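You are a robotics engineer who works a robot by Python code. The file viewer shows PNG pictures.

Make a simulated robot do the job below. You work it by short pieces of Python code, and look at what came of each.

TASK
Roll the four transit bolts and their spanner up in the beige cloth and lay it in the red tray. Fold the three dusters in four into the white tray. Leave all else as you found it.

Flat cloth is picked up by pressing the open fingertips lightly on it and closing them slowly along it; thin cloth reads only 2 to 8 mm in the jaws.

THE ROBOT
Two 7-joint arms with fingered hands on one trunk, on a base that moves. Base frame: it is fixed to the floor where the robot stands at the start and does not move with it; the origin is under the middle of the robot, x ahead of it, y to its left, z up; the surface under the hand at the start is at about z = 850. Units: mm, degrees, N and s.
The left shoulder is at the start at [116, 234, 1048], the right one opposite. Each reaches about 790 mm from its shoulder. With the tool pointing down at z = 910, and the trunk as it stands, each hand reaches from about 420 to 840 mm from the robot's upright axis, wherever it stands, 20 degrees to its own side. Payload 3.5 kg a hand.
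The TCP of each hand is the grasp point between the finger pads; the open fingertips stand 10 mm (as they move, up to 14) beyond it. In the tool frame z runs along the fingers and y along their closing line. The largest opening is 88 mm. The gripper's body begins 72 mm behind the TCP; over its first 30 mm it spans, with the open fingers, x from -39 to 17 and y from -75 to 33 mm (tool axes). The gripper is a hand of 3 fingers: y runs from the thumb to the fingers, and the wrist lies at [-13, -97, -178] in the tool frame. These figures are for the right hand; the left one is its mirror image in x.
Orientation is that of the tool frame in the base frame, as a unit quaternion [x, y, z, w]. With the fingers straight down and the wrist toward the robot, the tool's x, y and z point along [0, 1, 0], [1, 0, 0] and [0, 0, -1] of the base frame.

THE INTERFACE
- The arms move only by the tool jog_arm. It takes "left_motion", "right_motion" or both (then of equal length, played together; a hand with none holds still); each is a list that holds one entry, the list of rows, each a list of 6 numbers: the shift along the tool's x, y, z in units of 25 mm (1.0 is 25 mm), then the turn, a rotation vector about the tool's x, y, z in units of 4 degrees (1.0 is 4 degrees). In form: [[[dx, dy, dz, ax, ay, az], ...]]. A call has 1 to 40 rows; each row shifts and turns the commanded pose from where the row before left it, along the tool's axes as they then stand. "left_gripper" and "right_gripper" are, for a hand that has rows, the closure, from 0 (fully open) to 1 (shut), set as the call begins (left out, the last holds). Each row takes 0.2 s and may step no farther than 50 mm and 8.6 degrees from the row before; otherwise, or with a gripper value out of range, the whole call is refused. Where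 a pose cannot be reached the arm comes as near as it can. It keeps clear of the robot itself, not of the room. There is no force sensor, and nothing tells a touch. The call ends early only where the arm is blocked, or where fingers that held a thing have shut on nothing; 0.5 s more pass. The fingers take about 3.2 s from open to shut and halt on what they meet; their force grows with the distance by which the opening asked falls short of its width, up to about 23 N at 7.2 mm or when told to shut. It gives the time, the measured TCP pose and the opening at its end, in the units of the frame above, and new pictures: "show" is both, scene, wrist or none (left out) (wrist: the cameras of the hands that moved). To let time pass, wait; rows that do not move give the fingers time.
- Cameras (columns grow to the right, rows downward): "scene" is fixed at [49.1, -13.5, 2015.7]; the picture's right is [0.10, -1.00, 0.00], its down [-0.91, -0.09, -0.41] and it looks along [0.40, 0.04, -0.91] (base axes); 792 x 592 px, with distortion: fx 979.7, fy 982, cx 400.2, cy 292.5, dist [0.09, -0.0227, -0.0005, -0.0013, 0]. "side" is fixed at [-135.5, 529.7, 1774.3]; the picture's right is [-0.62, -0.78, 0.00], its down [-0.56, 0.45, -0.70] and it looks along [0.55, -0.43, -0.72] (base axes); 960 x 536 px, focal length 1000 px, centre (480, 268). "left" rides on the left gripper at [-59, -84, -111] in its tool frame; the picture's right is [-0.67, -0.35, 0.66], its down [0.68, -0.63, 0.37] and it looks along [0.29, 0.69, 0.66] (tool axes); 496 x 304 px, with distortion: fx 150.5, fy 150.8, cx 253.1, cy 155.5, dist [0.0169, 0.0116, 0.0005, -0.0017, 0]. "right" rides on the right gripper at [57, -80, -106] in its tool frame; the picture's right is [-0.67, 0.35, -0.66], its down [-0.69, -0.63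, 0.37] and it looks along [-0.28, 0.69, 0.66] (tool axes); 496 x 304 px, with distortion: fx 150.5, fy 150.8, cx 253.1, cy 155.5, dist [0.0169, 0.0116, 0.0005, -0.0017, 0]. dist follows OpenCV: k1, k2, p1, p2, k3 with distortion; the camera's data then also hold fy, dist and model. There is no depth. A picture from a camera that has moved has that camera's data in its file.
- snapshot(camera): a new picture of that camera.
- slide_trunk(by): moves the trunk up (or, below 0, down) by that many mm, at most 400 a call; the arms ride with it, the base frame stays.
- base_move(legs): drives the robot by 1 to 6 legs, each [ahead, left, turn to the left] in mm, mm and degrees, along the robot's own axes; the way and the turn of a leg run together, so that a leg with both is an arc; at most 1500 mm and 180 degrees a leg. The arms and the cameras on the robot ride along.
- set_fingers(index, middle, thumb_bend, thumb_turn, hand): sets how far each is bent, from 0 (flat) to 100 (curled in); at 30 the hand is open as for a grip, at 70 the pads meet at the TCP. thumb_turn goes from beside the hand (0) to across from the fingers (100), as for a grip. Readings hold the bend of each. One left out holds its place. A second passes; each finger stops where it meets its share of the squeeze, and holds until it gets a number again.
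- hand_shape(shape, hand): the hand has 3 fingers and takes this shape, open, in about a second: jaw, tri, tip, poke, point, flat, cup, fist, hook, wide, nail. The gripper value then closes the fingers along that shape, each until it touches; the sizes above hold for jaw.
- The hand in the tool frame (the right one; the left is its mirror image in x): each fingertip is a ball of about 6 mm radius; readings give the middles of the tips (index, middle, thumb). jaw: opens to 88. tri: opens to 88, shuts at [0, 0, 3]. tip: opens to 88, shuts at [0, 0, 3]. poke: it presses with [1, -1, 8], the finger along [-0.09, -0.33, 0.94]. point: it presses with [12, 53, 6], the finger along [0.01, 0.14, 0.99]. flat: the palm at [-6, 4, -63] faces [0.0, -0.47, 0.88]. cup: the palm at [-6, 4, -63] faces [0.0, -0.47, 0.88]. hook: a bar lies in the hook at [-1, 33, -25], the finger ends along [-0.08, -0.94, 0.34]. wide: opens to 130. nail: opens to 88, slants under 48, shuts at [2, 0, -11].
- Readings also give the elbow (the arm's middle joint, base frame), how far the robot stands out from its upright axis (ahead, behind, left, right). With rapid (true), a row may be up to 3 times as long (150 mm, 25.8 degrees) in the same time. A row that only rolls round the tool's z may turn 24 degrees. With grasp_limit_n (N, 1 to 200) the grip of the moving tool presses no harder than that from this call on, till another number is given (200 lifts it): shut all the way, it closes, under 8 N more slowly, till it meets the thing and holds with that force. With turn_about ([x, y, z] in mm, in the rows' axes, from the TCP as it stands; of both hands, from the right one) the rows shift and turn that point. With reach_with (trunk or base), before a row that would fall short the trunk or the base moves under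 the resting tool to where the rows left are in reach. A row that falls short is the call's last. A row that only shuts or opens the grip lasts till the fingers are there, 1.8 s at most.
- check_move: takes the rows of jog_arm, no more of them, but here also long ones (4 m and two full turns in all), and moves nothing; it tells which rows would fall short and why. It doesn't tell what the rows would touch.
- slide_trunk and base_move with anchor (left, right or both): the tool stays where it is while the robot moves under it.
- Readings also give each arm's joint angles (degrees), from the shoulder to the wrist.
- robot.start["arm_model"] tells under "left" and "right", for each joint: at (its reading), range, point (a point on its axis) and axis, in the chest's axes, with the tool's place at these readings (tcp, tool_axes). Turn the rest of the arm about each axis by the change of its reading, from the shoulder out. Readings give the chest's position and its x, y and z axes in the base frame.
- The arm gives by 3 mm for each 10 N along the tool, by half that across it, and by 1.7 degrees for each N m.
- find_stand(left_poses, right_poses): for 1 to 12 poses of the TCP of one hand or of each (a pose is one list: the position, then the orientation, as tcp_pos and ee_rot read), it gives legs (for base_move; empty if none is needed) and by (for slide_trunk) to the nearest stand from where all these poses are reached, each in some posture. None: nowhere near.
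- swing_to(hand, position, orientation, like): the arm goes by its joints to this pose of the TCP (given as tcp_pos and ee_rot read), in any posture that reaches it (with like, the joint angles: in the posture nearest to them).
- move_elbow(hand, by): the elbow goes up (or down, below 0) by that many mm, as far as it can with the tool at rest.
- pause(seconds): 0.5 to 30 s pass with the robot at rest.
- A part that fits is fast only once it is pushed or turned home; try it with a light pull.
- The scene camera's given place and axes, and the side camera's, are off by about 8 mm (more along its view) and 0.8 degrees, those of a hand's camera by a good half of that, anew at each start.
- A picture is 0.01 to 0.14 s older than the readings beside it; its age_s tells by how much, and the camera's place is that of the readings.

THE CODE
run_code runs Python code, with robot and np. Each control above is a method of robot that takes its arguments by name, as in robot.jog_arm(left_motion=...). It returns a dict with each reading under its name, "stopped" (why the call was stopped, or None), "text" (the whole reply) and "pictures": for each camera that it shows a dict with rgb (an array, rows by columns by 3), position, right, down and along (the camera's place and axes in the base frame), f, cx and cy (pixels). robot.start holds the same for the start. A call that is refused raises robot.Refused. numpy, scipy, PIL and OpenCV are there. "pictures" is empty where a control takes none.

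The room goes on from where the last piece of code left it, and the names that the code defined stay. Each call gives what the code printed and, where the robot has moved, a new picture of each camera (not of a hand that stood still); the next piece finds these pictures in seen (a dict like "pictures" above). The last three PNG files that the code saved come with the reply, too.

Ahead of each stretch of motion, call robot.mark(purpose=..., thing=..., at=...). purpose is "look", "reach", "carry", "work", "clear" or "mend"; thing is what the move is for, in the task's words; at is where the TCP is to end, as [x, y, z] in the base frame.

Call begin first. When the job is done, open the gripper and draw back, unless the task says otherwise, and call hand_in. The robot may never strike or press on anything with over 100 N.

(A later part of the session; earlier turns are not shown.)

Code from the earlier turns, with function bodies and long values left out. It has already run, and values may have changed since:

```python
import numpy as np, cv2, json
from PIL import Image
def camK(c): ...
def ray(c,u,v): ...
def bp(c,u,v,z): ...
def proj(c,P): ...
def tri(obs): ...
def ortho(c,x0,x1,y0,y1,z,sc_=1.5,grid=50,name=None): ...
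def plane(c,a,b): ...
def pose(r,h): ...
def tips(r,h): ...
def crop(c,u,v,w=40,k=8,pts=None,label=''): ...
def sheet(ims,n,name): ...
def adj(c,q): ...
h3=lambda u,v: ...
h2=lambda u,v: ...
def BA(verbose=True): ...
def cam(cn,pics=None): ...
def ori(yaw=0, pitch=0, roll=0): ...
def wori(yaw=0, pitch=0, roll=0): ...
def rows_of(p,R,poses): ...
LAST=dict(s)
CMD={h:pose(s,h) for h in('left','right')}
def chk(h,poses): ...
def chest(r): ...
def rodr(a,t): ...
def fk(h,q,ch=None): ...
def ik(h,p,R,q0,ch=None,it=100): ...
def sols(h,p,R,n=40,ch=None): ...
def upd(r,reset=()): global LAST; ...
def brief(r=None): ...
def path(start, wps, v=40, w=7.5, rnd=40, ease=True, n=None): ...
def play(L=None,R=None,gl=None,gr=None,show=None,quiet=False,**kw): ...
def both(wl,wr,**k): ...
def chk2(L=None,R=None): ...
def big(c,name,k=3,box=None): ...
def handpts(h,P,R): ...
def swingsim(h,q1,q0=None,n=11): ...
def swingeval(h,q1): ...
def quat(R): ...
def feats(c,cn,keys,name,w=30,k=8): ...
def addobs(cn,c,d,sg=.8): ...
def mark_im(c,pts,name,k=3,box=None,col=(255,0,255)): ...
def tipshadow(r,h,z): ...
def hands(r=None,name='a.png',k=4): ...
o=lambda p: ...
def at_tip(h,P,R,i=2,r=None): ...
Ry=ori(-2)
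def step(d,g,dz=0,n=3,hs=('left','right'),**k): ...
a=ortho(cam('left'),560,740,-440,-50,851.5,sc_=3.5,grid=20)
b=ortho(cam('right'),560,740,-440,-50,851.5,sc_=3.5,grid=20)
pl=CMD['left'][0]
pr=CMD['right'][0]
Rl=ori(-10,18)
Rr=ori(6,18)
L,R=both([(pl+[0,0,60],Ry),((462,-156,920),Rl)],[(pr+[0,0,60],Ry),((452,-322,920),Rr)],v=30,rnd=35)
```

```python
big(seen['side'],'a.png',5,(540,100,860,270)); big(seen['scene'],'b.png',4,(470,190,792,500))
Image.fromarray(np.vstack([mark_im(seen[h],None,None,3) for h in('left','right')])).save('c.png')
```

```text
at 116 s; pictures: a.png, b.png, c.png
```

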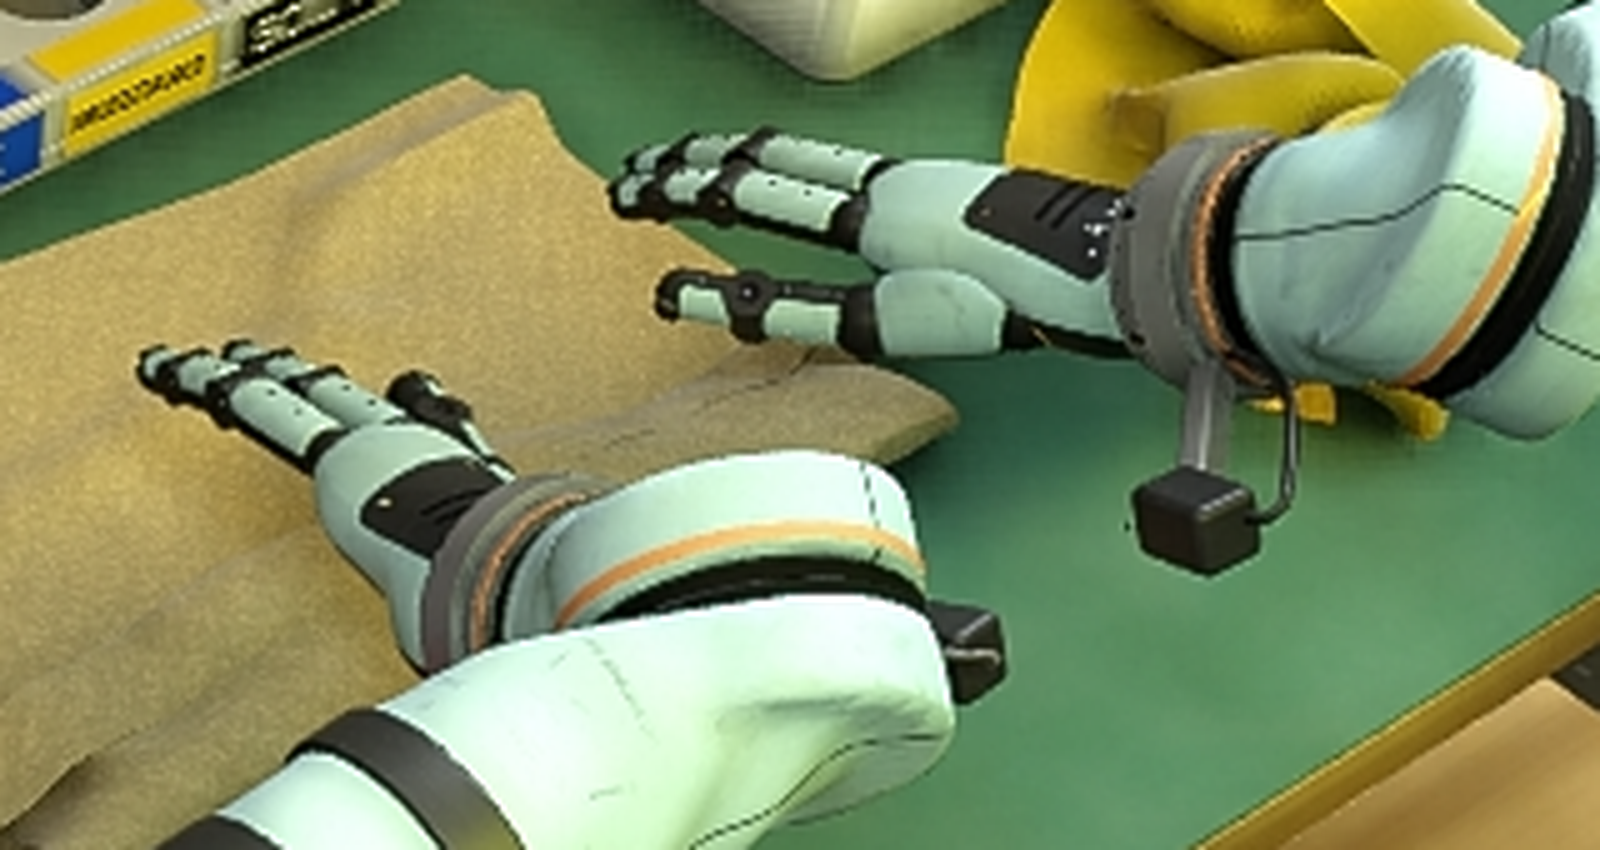

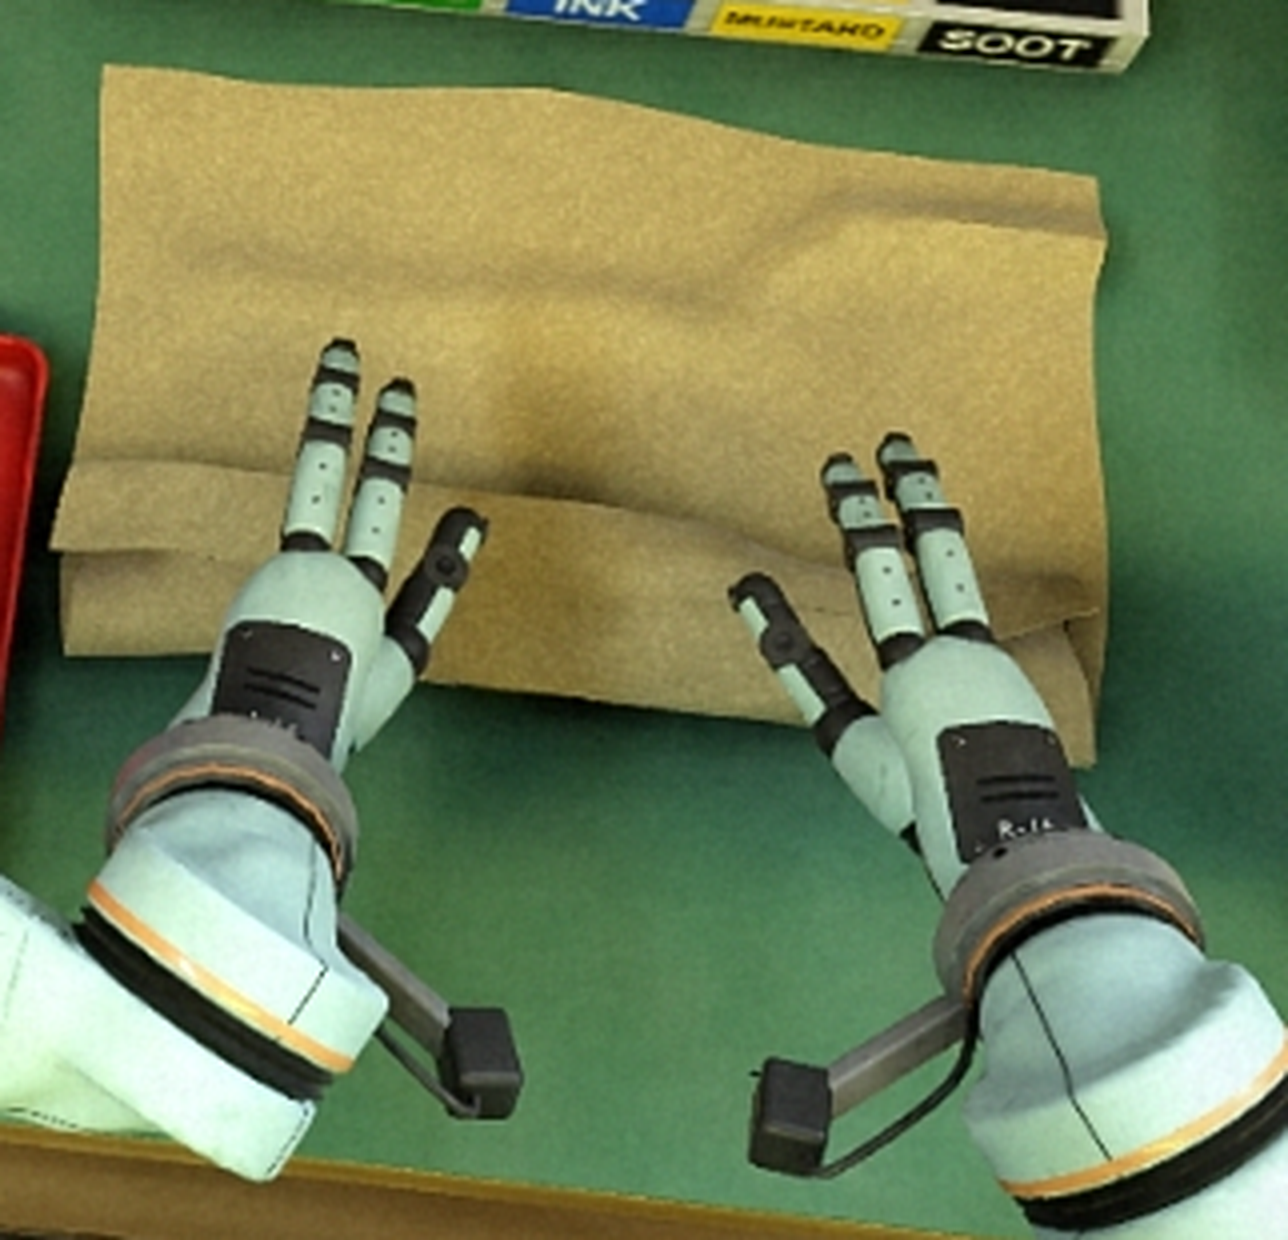

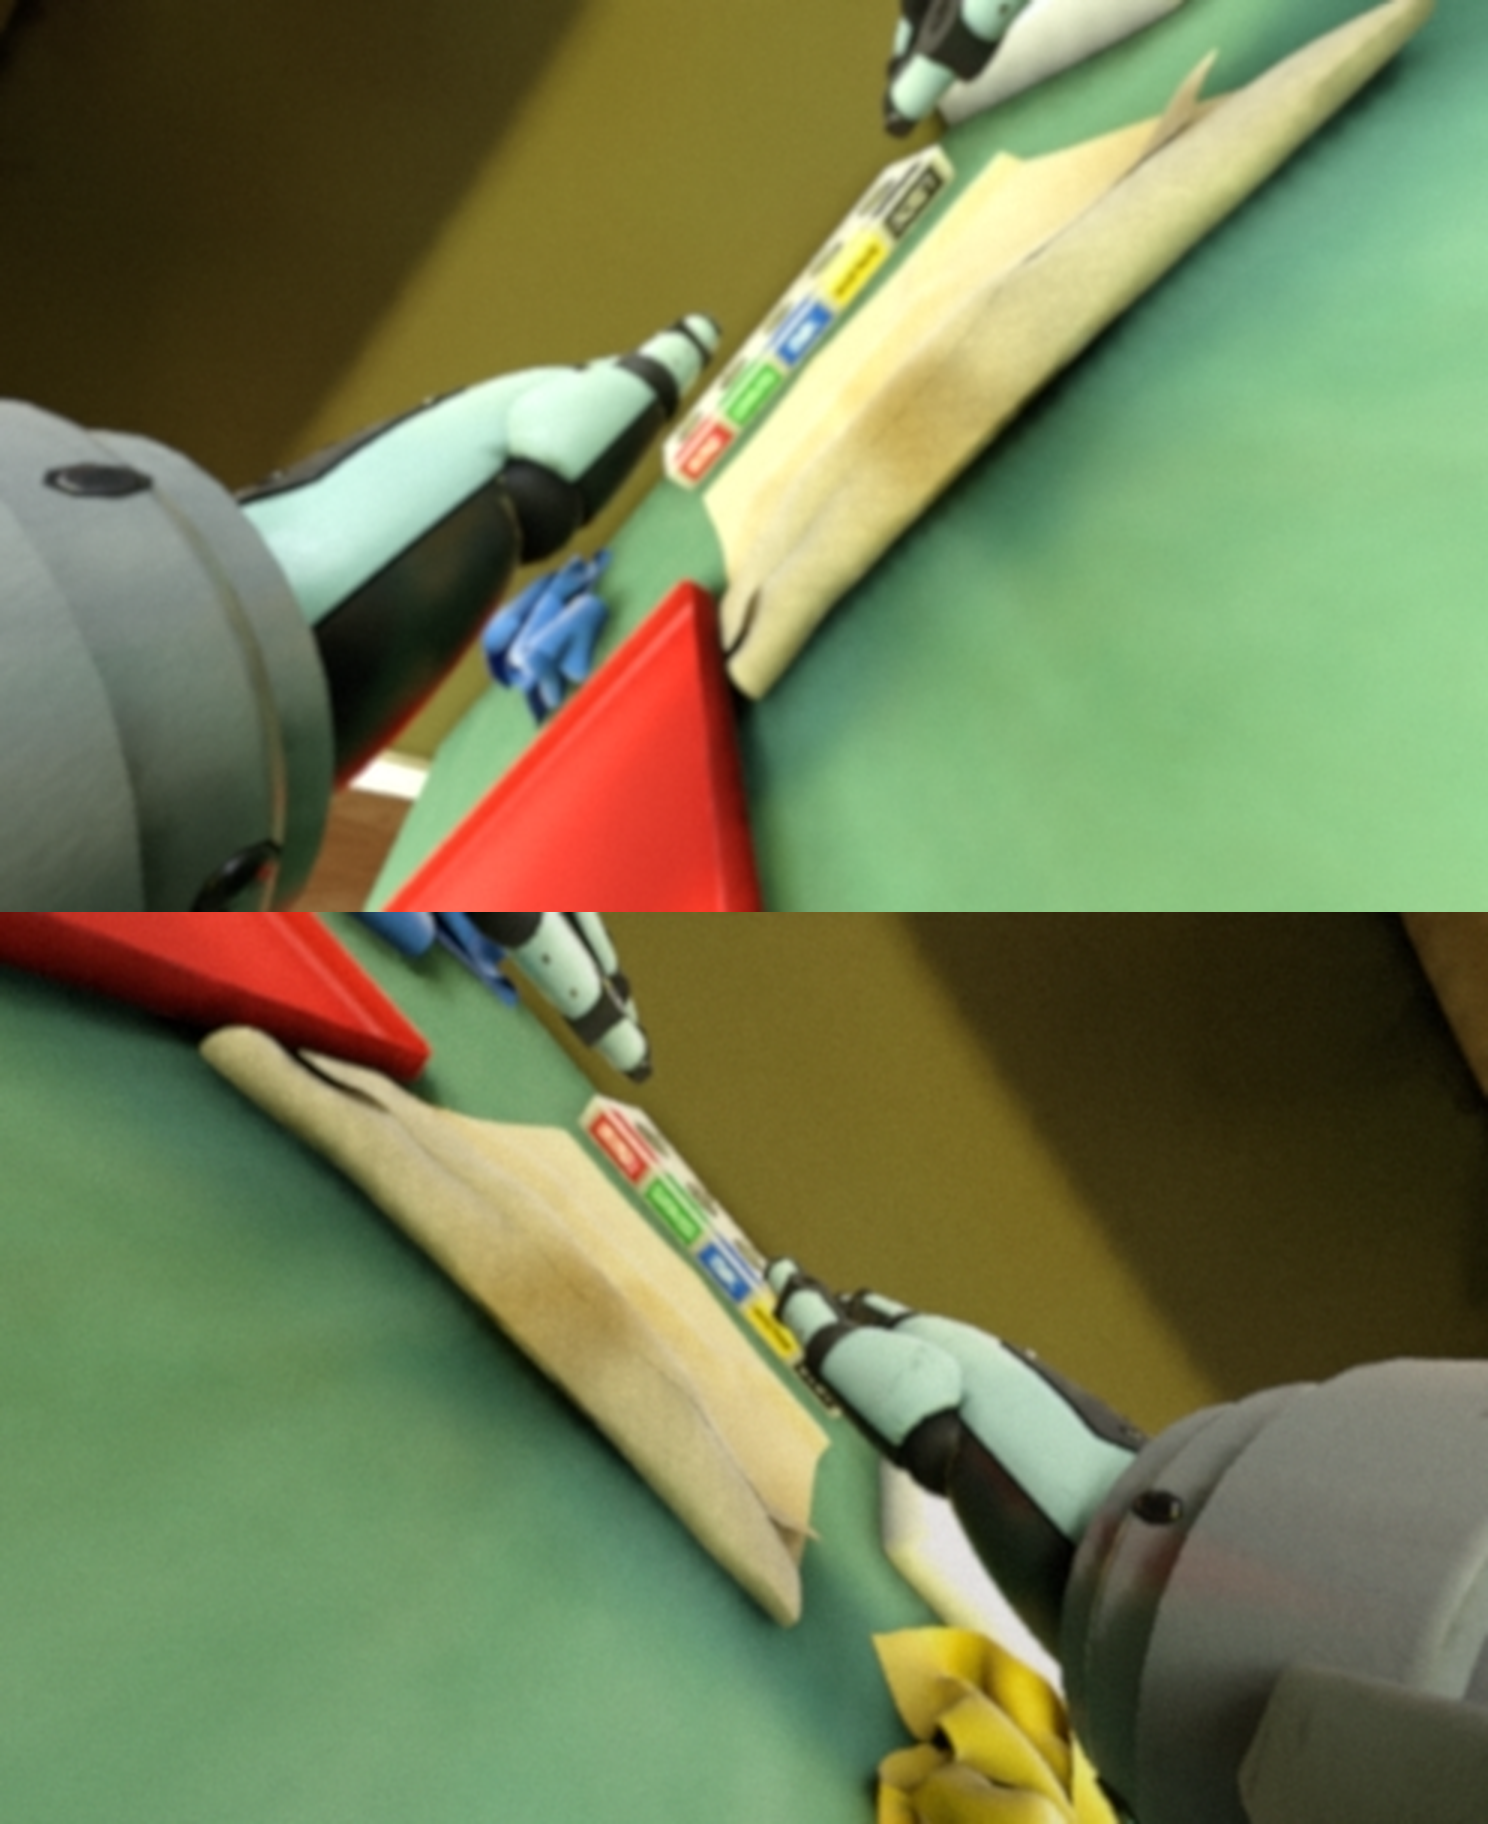

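```python
cs,cd=cam('scene'),cam('side')
f=lambda a,b:tri([(cs,470+(a[0]+.5)/4-.5,190+(a[1]+.5)/4-.5),(cd,540+(b[0]+.5)/5-.5,100+(b[1]+.5)/5-.5)])
for h,d in dict(right={'i tip':((840,470),(628,198)),'i dip':((850,492),(655,192)),'i pip':((872,538),(718,200)),'i mcp':((903,652),(852,224)),'m pip':((935,520),(755,152)),'m mcp':((965,632),(882,180)),'th tip':((750,592),(678,297)),'th ip':((783,643),(752,303)),'th mp':((845,722),(858,322))},
              left={'m tip':((340,355),(153,366)),'m pip':((327,432),(232,392)),'m mcp':((305,545),(328,455)),'i pip':((388,473),(322,385))}).items():
    p,R=pose(LAST,h)
    for k,(a,b) in d.items():
        X,e=f(a,b); print(h,k,X,R.T@(X-p),round(e[0],1))
ortho(cs,440,730,-440,-50,868,sc_=3.5,grid=20,name='a.png');
```

```text
right i tip [ 522.6 -305.5  958.6] [  9.   79.8 -15.8] 0.3
right i dip [ 513.6 -306.   965.4] [  9.5  73.5 -25.1] 0.5
right i pip [ 496.9 -310.2  971.3] [  7.   59.1 -36. ] 0.1
right i mcp [ 456.8 -313.1  987.3] [  8.6  25.9 -63.7] 0.0
right m pip [ 501.2 -326.7  976.7] [ -9.8  63.1 -40.4] 0.5
right m mcp [ 462.8 -329.6  989.8] [ -8.5  30.7 -64.8] 0.4
right th tip [ 478.4 -276.4  968.4] [ 42.7  44.2 -37.9] 0.2
right th ip [ 461.4 -284.   973.7] [ 37.   29.  -48.4] 0.4
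right th mp [ 440.2 -300.6  972.6] [ 22.7   6.9 -54.6] 0.0
left m tip [ 546.4 -159.9  960.8] [ 10.   91.9 -14.3] 0.3
left m pip [ 513.7 -154.6  977.2] [  9.4  65.6 -40.2] 0.1
left m mcp [ 473.8 -147.8  987.8] [  9.1  30.4 -62.9] 0.2
left i pip [ 501.2 -172.2  978.9] [-10.1  57.3 -44.7] 0.6
at 116 s; pictures: a.png
```

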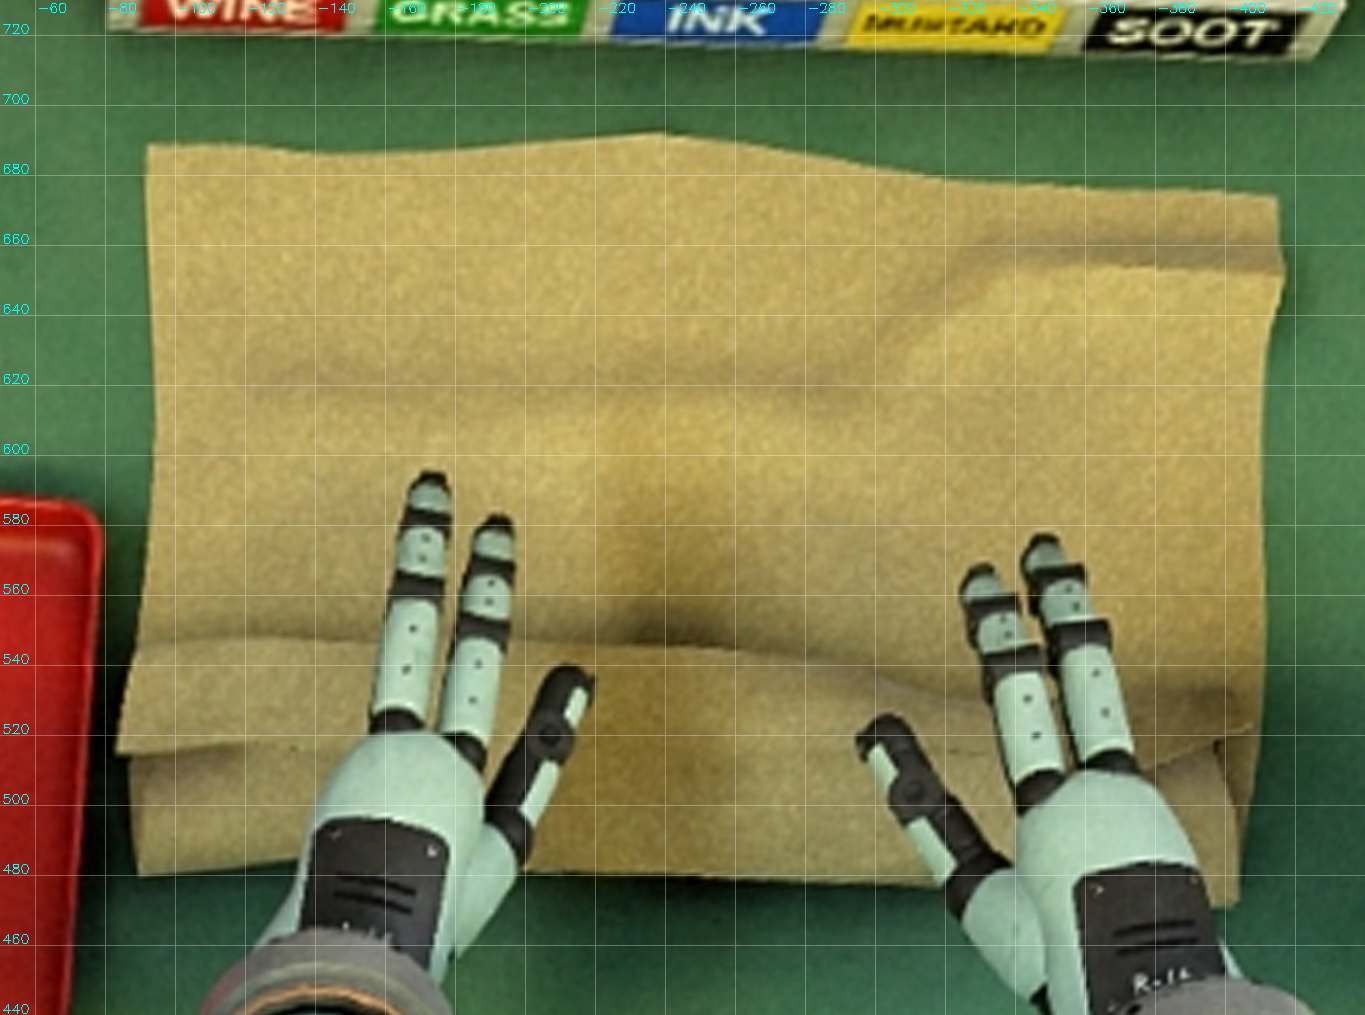

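```python
for h in('left','right'):
    r=upd(robot.set_fingers(thumb_turn=0,hand=h)); print(r[h+'_fingertips'],r[h+'_bend'])
RL=ori(-8,30,-12); RR=ori(4,30,12)
def fpose(h,x,y,z):
    R=RL if h=='left' else RR; return at_tip(h,(x,y,z),R,1)
for h,(x,y) in dict(left=(528,-162),right=(514,-316)).items():
    p,R=fpose(h,x,y,876); sx=1 if h=='right' else -1
    print(h,p,'tips',p+np.array(LAST[h+'_fingertips'])@R.T,'cam',p+R@[57*sx,-80,-106],'flange',p+R@[-13*sx,-64,-134],'wrist',p+R@[-13*sx,-97,-178],'mcp',p+R@[-9*sx,27,-59])
L,R=both([fpose('left',528,-162,900),fpose('left',528,-162,876),fpose('left',640,-166,866)],[fpose('right',514,-316,900),fpose('right',514,-316,876),fpose('right',626,-320,866)],v=20); print(chk2(L,R))
```

```text
[[-8.9, 80.8, -20.2], [9.6, 88.7, -15.6], [-33.6, 46.4, -39.9]] [0.0, 0.0, 70.0, 0.0]
[[10.2, 81.2, -21.3], [-8.7, 88.7, -16.1], [33.9, 47.0, -38.5]] [0.0, 0.0, 70.0, 0.0]
left [ 456.7 -173.6  821.4] tips [[ 516.4 -178.6  879.9]
 [ 528.  -162.   876. ]
 [ 473.8 -197.1  884.9]] cam [ 329.3 -201.1  883.9] flange [ 339.6 -126.7  900.9] wrist [ 290.2 -115.2  922. ] mcp [ 453.7 -150.7  882.7]
right [ 444.  -300.2  820.8] tips [[ 503.6 -298.3  880.7]
 [ 514.  -316.   876. ]
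 [ 463.9 -277.4  883.4]] cam [ 318.8 -263.9  883.3] flange [ 323.9 -338.9  900.3] wrist [ 273.8 -346.9  921.4] mcp [ 439.4 -322.8  882.1]
every row is in reach
at 118 s; pictures: scene, right, left, side
```

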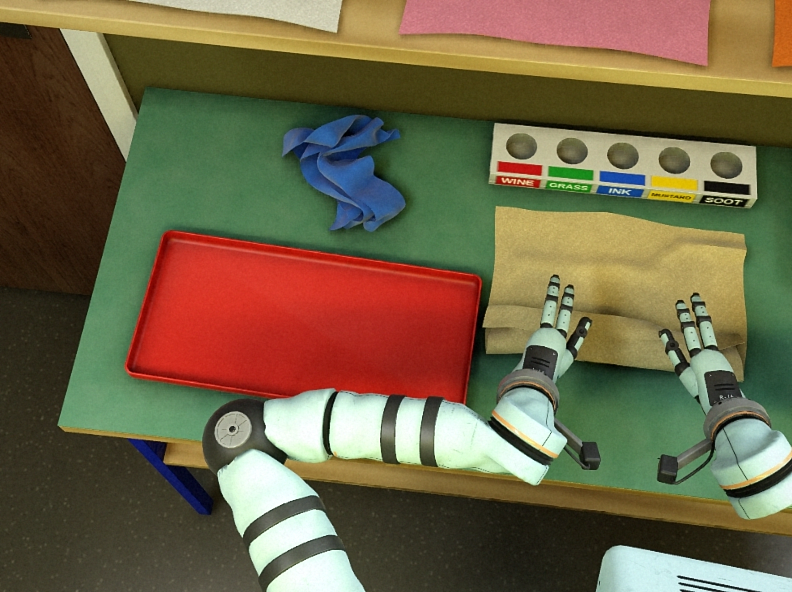

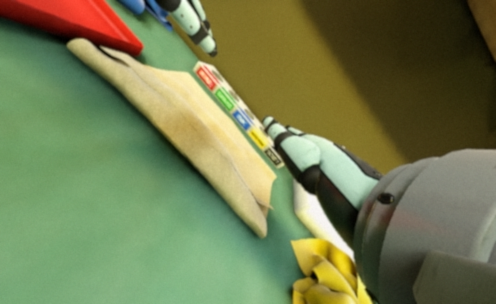

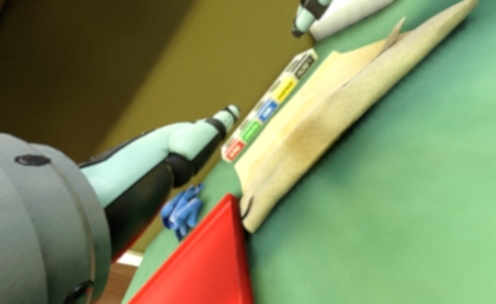

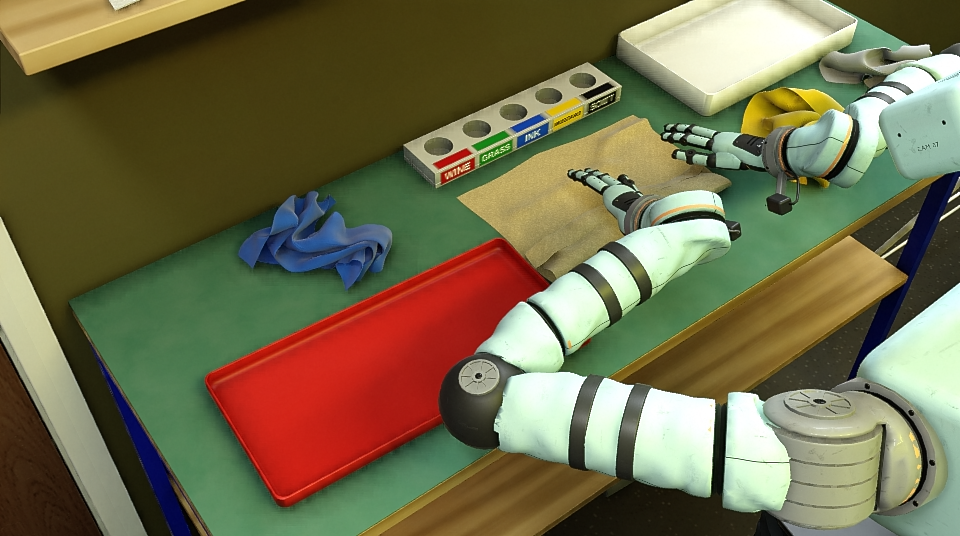

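```python
RL=ori(-8,22,-22); RR=ori(4,22,22)
for h,(x,y) in dict(left=(528,-168),right=(513,-312)).items():
    p,R=fpose(h,x,y,866); sx=1 if h=='right' else -1
    print(h,p,'tips',p+np.array(LAST[h+'_fingertips'])@R.T,'cam',p+R@[57*sx,-80,-106],'flange',p+R@[-13*sx,-64,-134],'wrist',p+R@[-13*sx,-97,-178],'mcp',p+R@[-9*sx,27,-59])
robot.mark(purpose='reach',thing='bundle of bolts in the beige cloth',at=fpose('left',528,-168,877.5)[0].tolist())
L,R=both([fpose('left',528,-168,897),fpose('left',528,-168,882)],[fpose('right',513,-312,897),fpose('right',513,-312,881)],v=20,rnd=10)
L+=[fpose('left',528,-168,z) for z in(879.5,877.5)]; R+=[fpose('right',513,-312,z) for z in(878,876)]
print(chk2(L,R))
r=play(L,R,show='both'); print(tips(r,'left'),tips(r,'right'))
big(r['pictures']['scene'],'b.png',4,(470,190,792,500))
```

```text
left [ 448.6 -183.9  825.4] tips [[ 516.7 -183.2  874.1]
 [ 528.  -168.   866. ]
 [ 474.9 -198.5  888.4]] cam [ 332.1 -195.   910.1] flange [ 347.1 -119.5  913.5] wrist [ 301.9 -102.4  939.8] mcp [ 456.1 -152.   882.1]
right [ 435.2 -291.3  824.6] tips [[ 503.  -295.9  874.9]
 [ 513.  -312.   866. ]
 [ 463.4 -277.8  886.7]] cam [ 319.6 -272.   909.3] flange [ 329.3 -348.4  912.7] wrist [ 283.1 -362.3  939.1] mcp [ 440.4 -323.6  881.3]
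every row is in reach
t 119.7 stopped None base [-56.8, -239.8, -0.2] chest [-1.9, -240.4, 1043.5]
  left [ 448.6 -183.9  836.8] err [-0.  -0.  -0.1] 0.3 w 30.9 q [60, 53, -55, 135, 36, -89, 120] el [258.0, 179.0, 912.0]
  right [ 435.6 -291.9  834.5] err [ 0.4 -0.6 -0.1] 0.5 w 30.4 q [67, 52, -65, 137, 37, -99, 135] el [279.0, -650.0, 933.0]
[[ 515.5 -184.5  886.5]
 [ 528.  -168.5  880.1]
 [ 474.7 -198.5  899.9]] [[ 503.8 -296.4  886. ]
 [ 514.6 -312.4  879.3]
 [ 463.4 -278.5  896.9]]
at 120 s; pictures: scene, right, left, side, b.png
```

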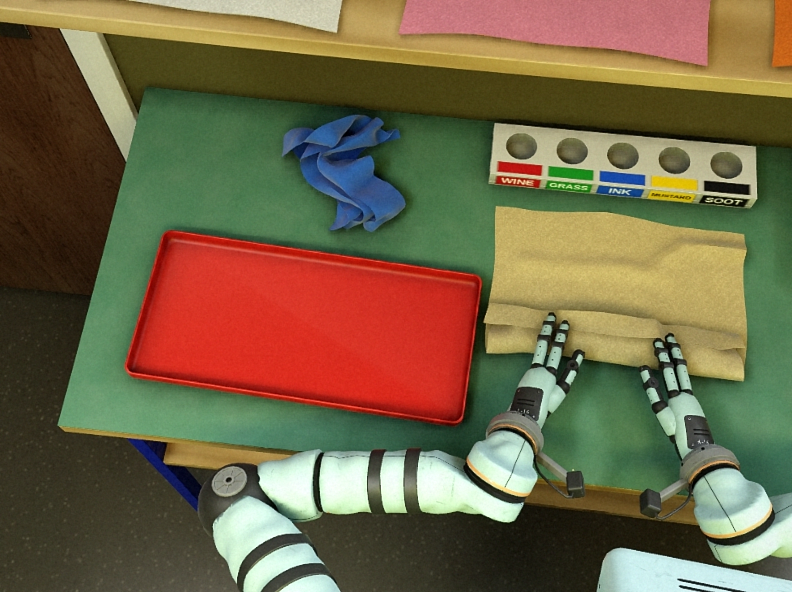

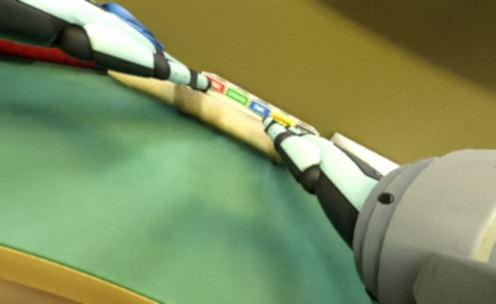

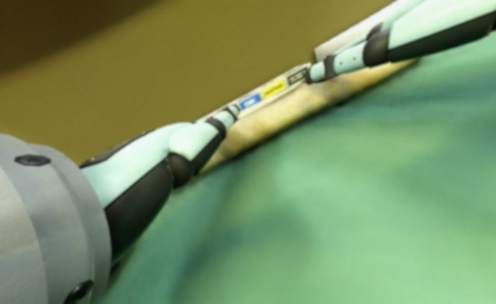

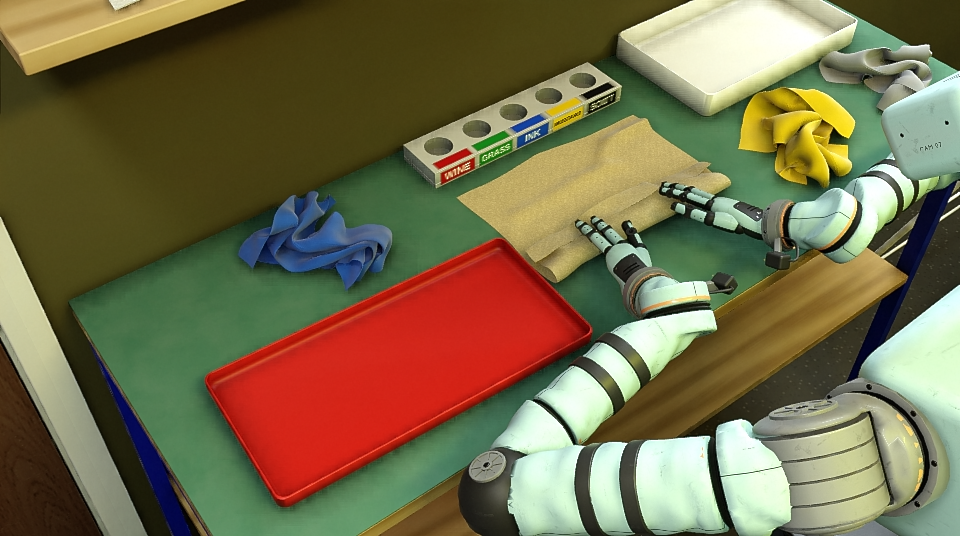

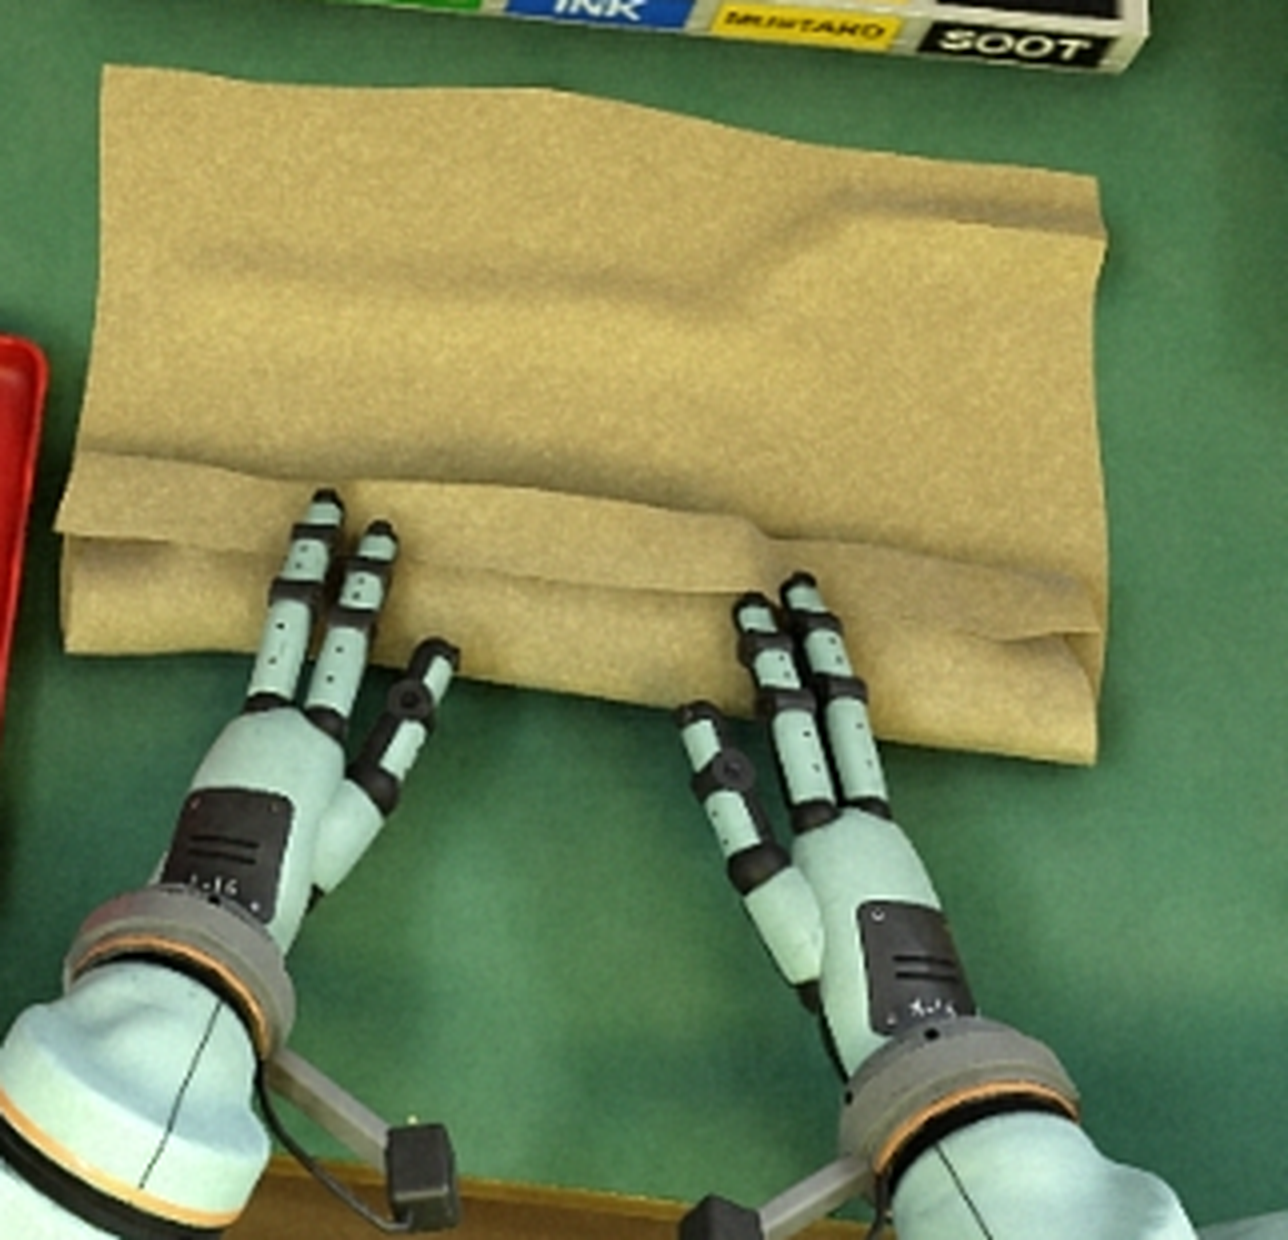

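```python
FT={h:np.array(t) for h,t in dict(left=[9.3,88.7,-15.8],right=[-9,88.7,-15.8]).items()}
def fpose(h,x,y,z):
    R=RL if h=='left' else RR; return (np.array([x,y,z],float)-R@FT[h],R)
robot.mark(purpose='work',thing='roll the bolts up in the beige cloth',at=fpose('left',580,-170,870)[0].tolist())
upd(robot.move_elbow(hand='left',by=85)); upd(robot.move_elbow(hand='right',by=60)); brief()
L,R=both([fpose('left',578,-170,870.5)],[fpose('right',565,-314,869)],v=8,ease=False)
r=play(L,R,show='both'); print(tips(r,'left'),tips(r,'right'))
big(r['pictures']['scene'],'b.png',4,(470,190,792,420)); big(robot.snapshot(camera='side')['pictures']['side'],'a.png',5,(460,100,780,300))
```

```text
t 121.6 stopped None base [-56.8, -239.7, -0.2] chest [-1.2, -240.0, 1042.7]
  left [ 448.8 -183.6  836.5] err [ 0.2  0.3 -0.4] 0.3 w 31.2 q [81, 60, -78, 136, 34, -85, 139] el [291.0, 181.0, 1001.0]
  right [ 435.6 -291.8  833.9] err [ 0.4 -0.5 -0.7] 0.5 w 30.4 q [82, 56, -81, 138, 37, -97, 148] el [303.0, -646.0, 995.0]
t 123.5 stopped None base [-56.8, -239.8, -0.2] chest [-0.7, -240.5, 1042.0]
  left [ 499.2 -185.5  828.4] err [ 0.5  0.2 -1.2] 0.2 w 30.7 q [83, 59, -79, 125, 33, -74, 133] el [299.0, 173.0, 1004.0]
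  right [ 487.6 -293.6  828.4] err [ 0.6 -0.5  0.4] 0.5 w 30.2 q [85, 57, -81, 128, 34, -84, 142] el [306.0, -644.0, 1006.0]
[[ 566.4 -186.   877.8]
 [ 579.3 -170.1  870.1]
 [ 525.6 -200.1  891.4]] [[ 555.6 -297.7  881.8]
 [ 566.2 -314.7  871.5]
 [ 515.3 -280.1  890.8]]
at 124 s; pictures: scene, right, left, side, b.png, a.png
```

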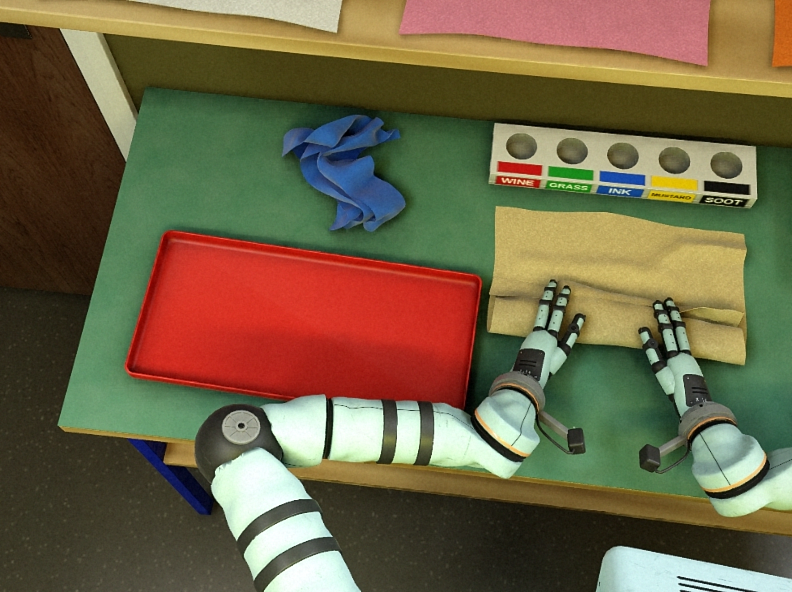

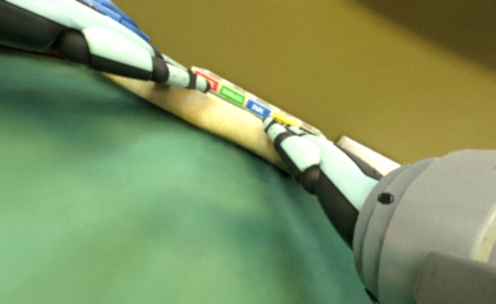

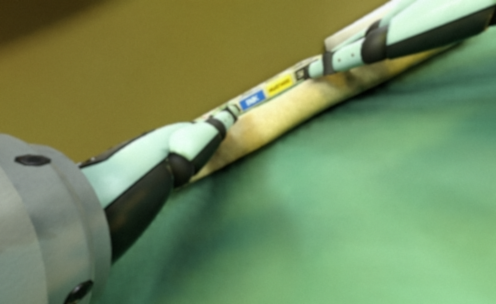

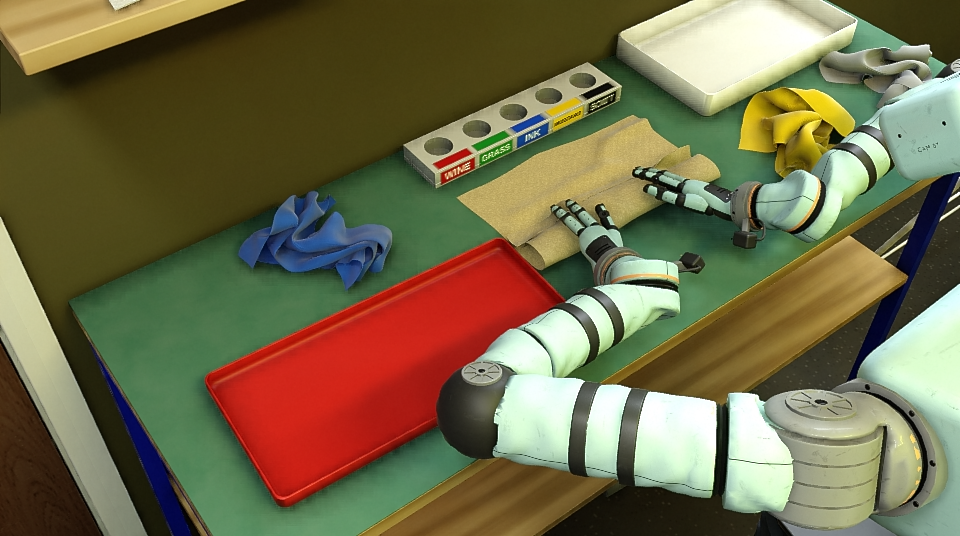

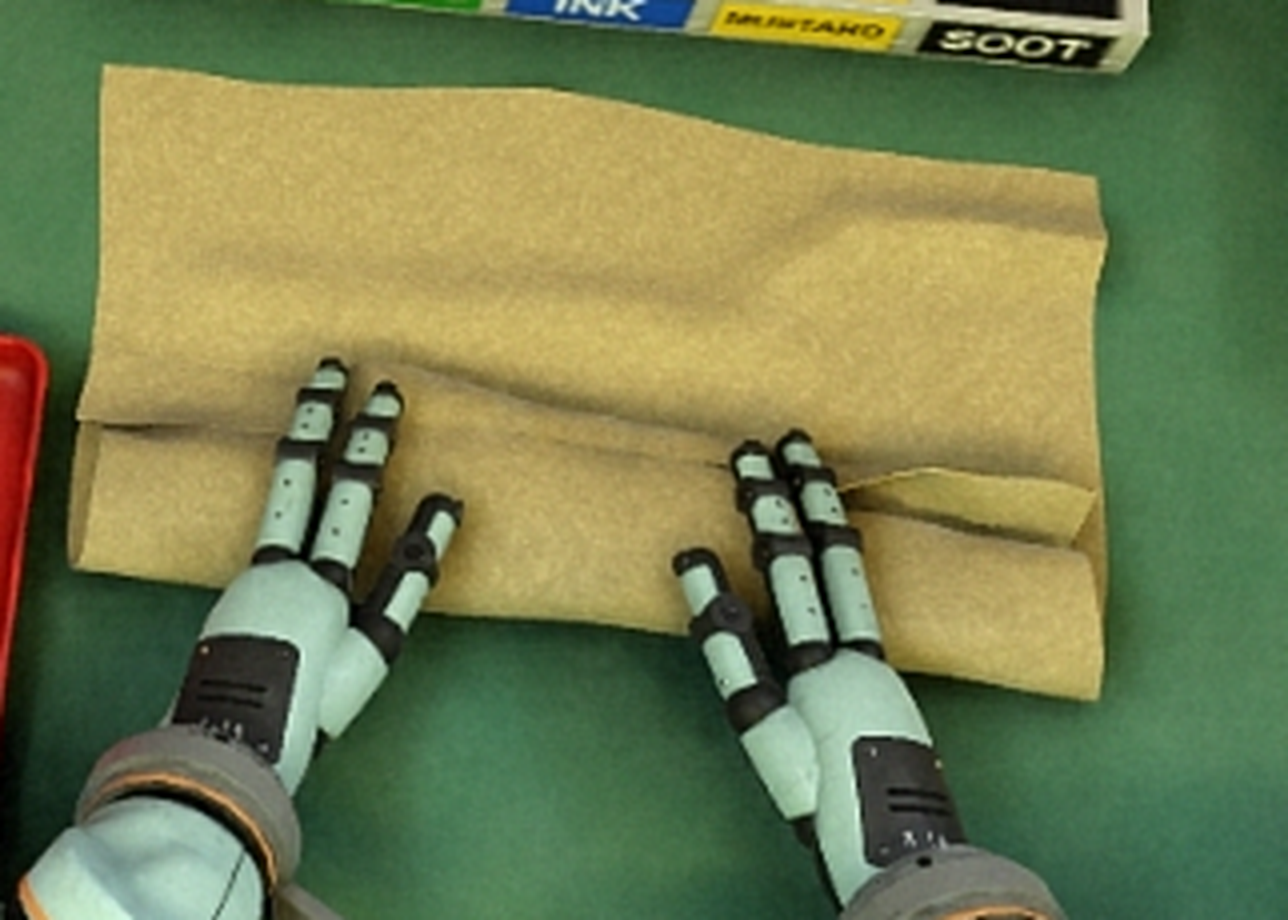

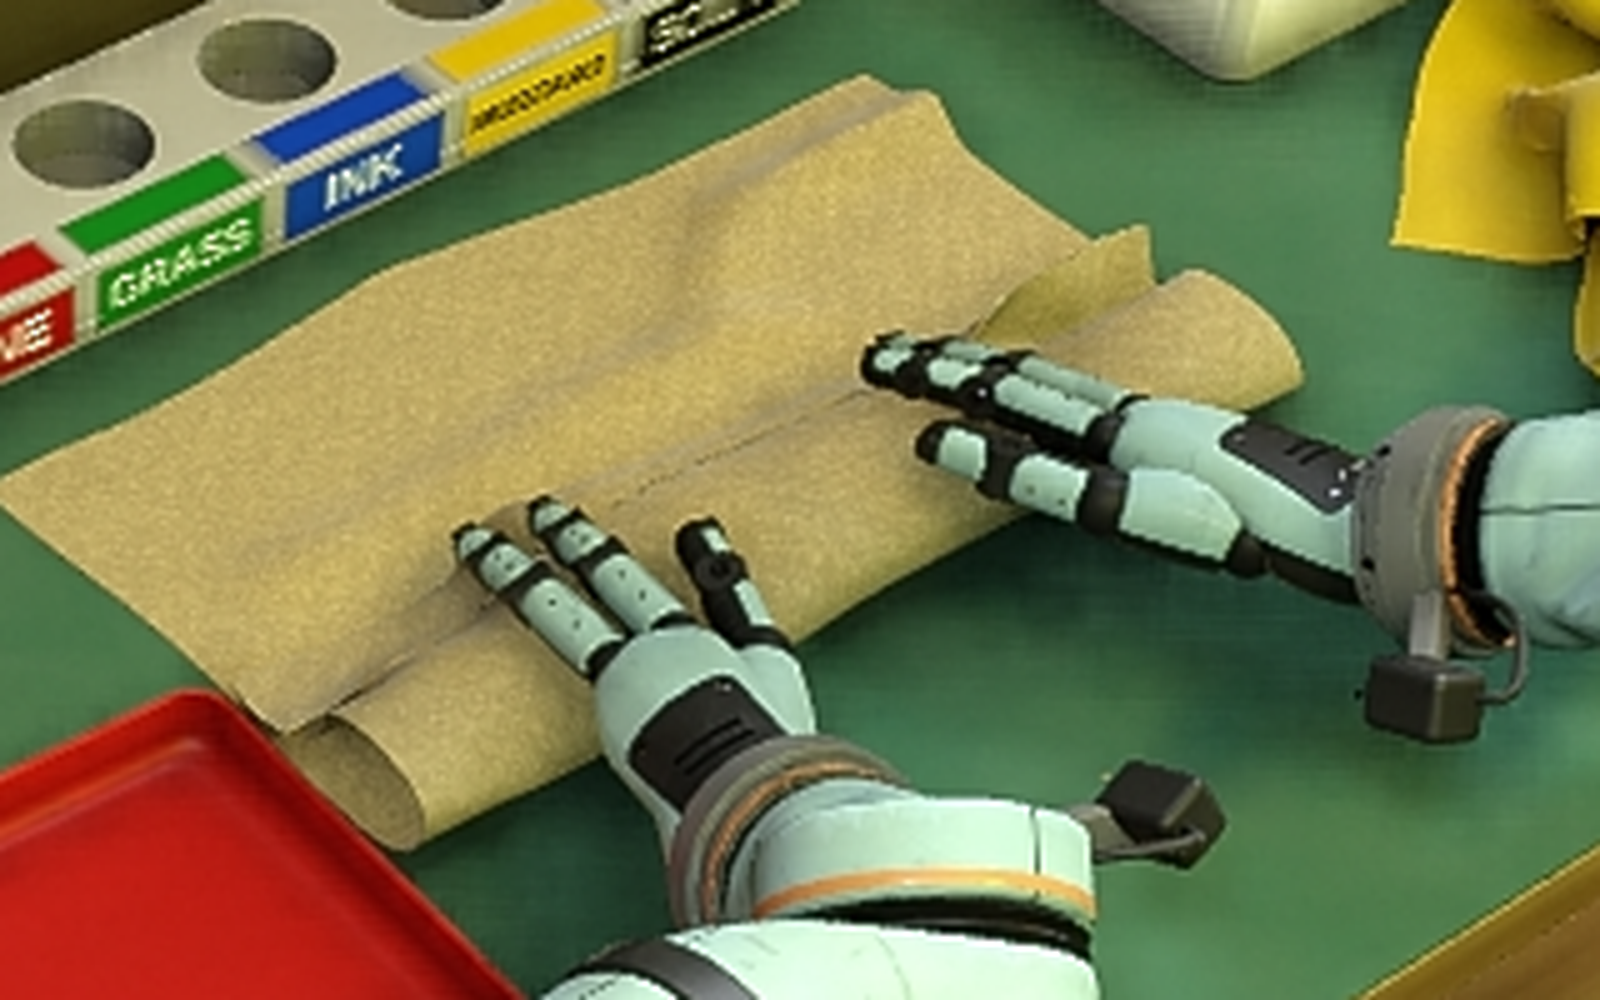

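```python
L,R=both([fpose('left',586,-170,867.5),fpose('left',628,-172,863.5)],[fpose('right',573,-314,867.5),fpose('right',615,-316,864)],v=8,ease=False,rnd=0)
r=play(L,R,show='both'); print(tips(r,'left'),tips(r,'right'))
def look2(r):
    big(r['pictures']['scene'],'b.png',4,(470,170,792,400)); big(robot.snapshot(camera='side')['pictures']['side'],'a.png',5,(440,90,760,290))
look2(r)
```

```text
t 125.4 stopped None base [-56.8, -239.8, -0.2] chest [-0.3, -240.4, 1043.2]
  left [ 548.7 -187.5  821.3] err [-0.   0.2 -1.3] 0.3 w 30.7 q [84, 56, -79, 113, 32, -64, 127] el [307.0, 159.0, 1003.0]
  right [ 538.  -295.6  821.2] err [ 1.  -0.5 -1.8] 0.2 w 30.7 q [86, 56, -82, 116, 33, -72, 135] el [312.0, -636.0, 1010.0]
[[ 615.9 -188.   870.6]
 [ 628.9 -172.1  862.9]
 [ 575.2 -202.   884.3]] [[ 605.7 -300.2  871.4]
 [ 615.8 -316.2  862.7]
 [ 566.3 -282.1  883.3]]
at 126 s; pictures: scene, right, left, side, b.png, a.png
```

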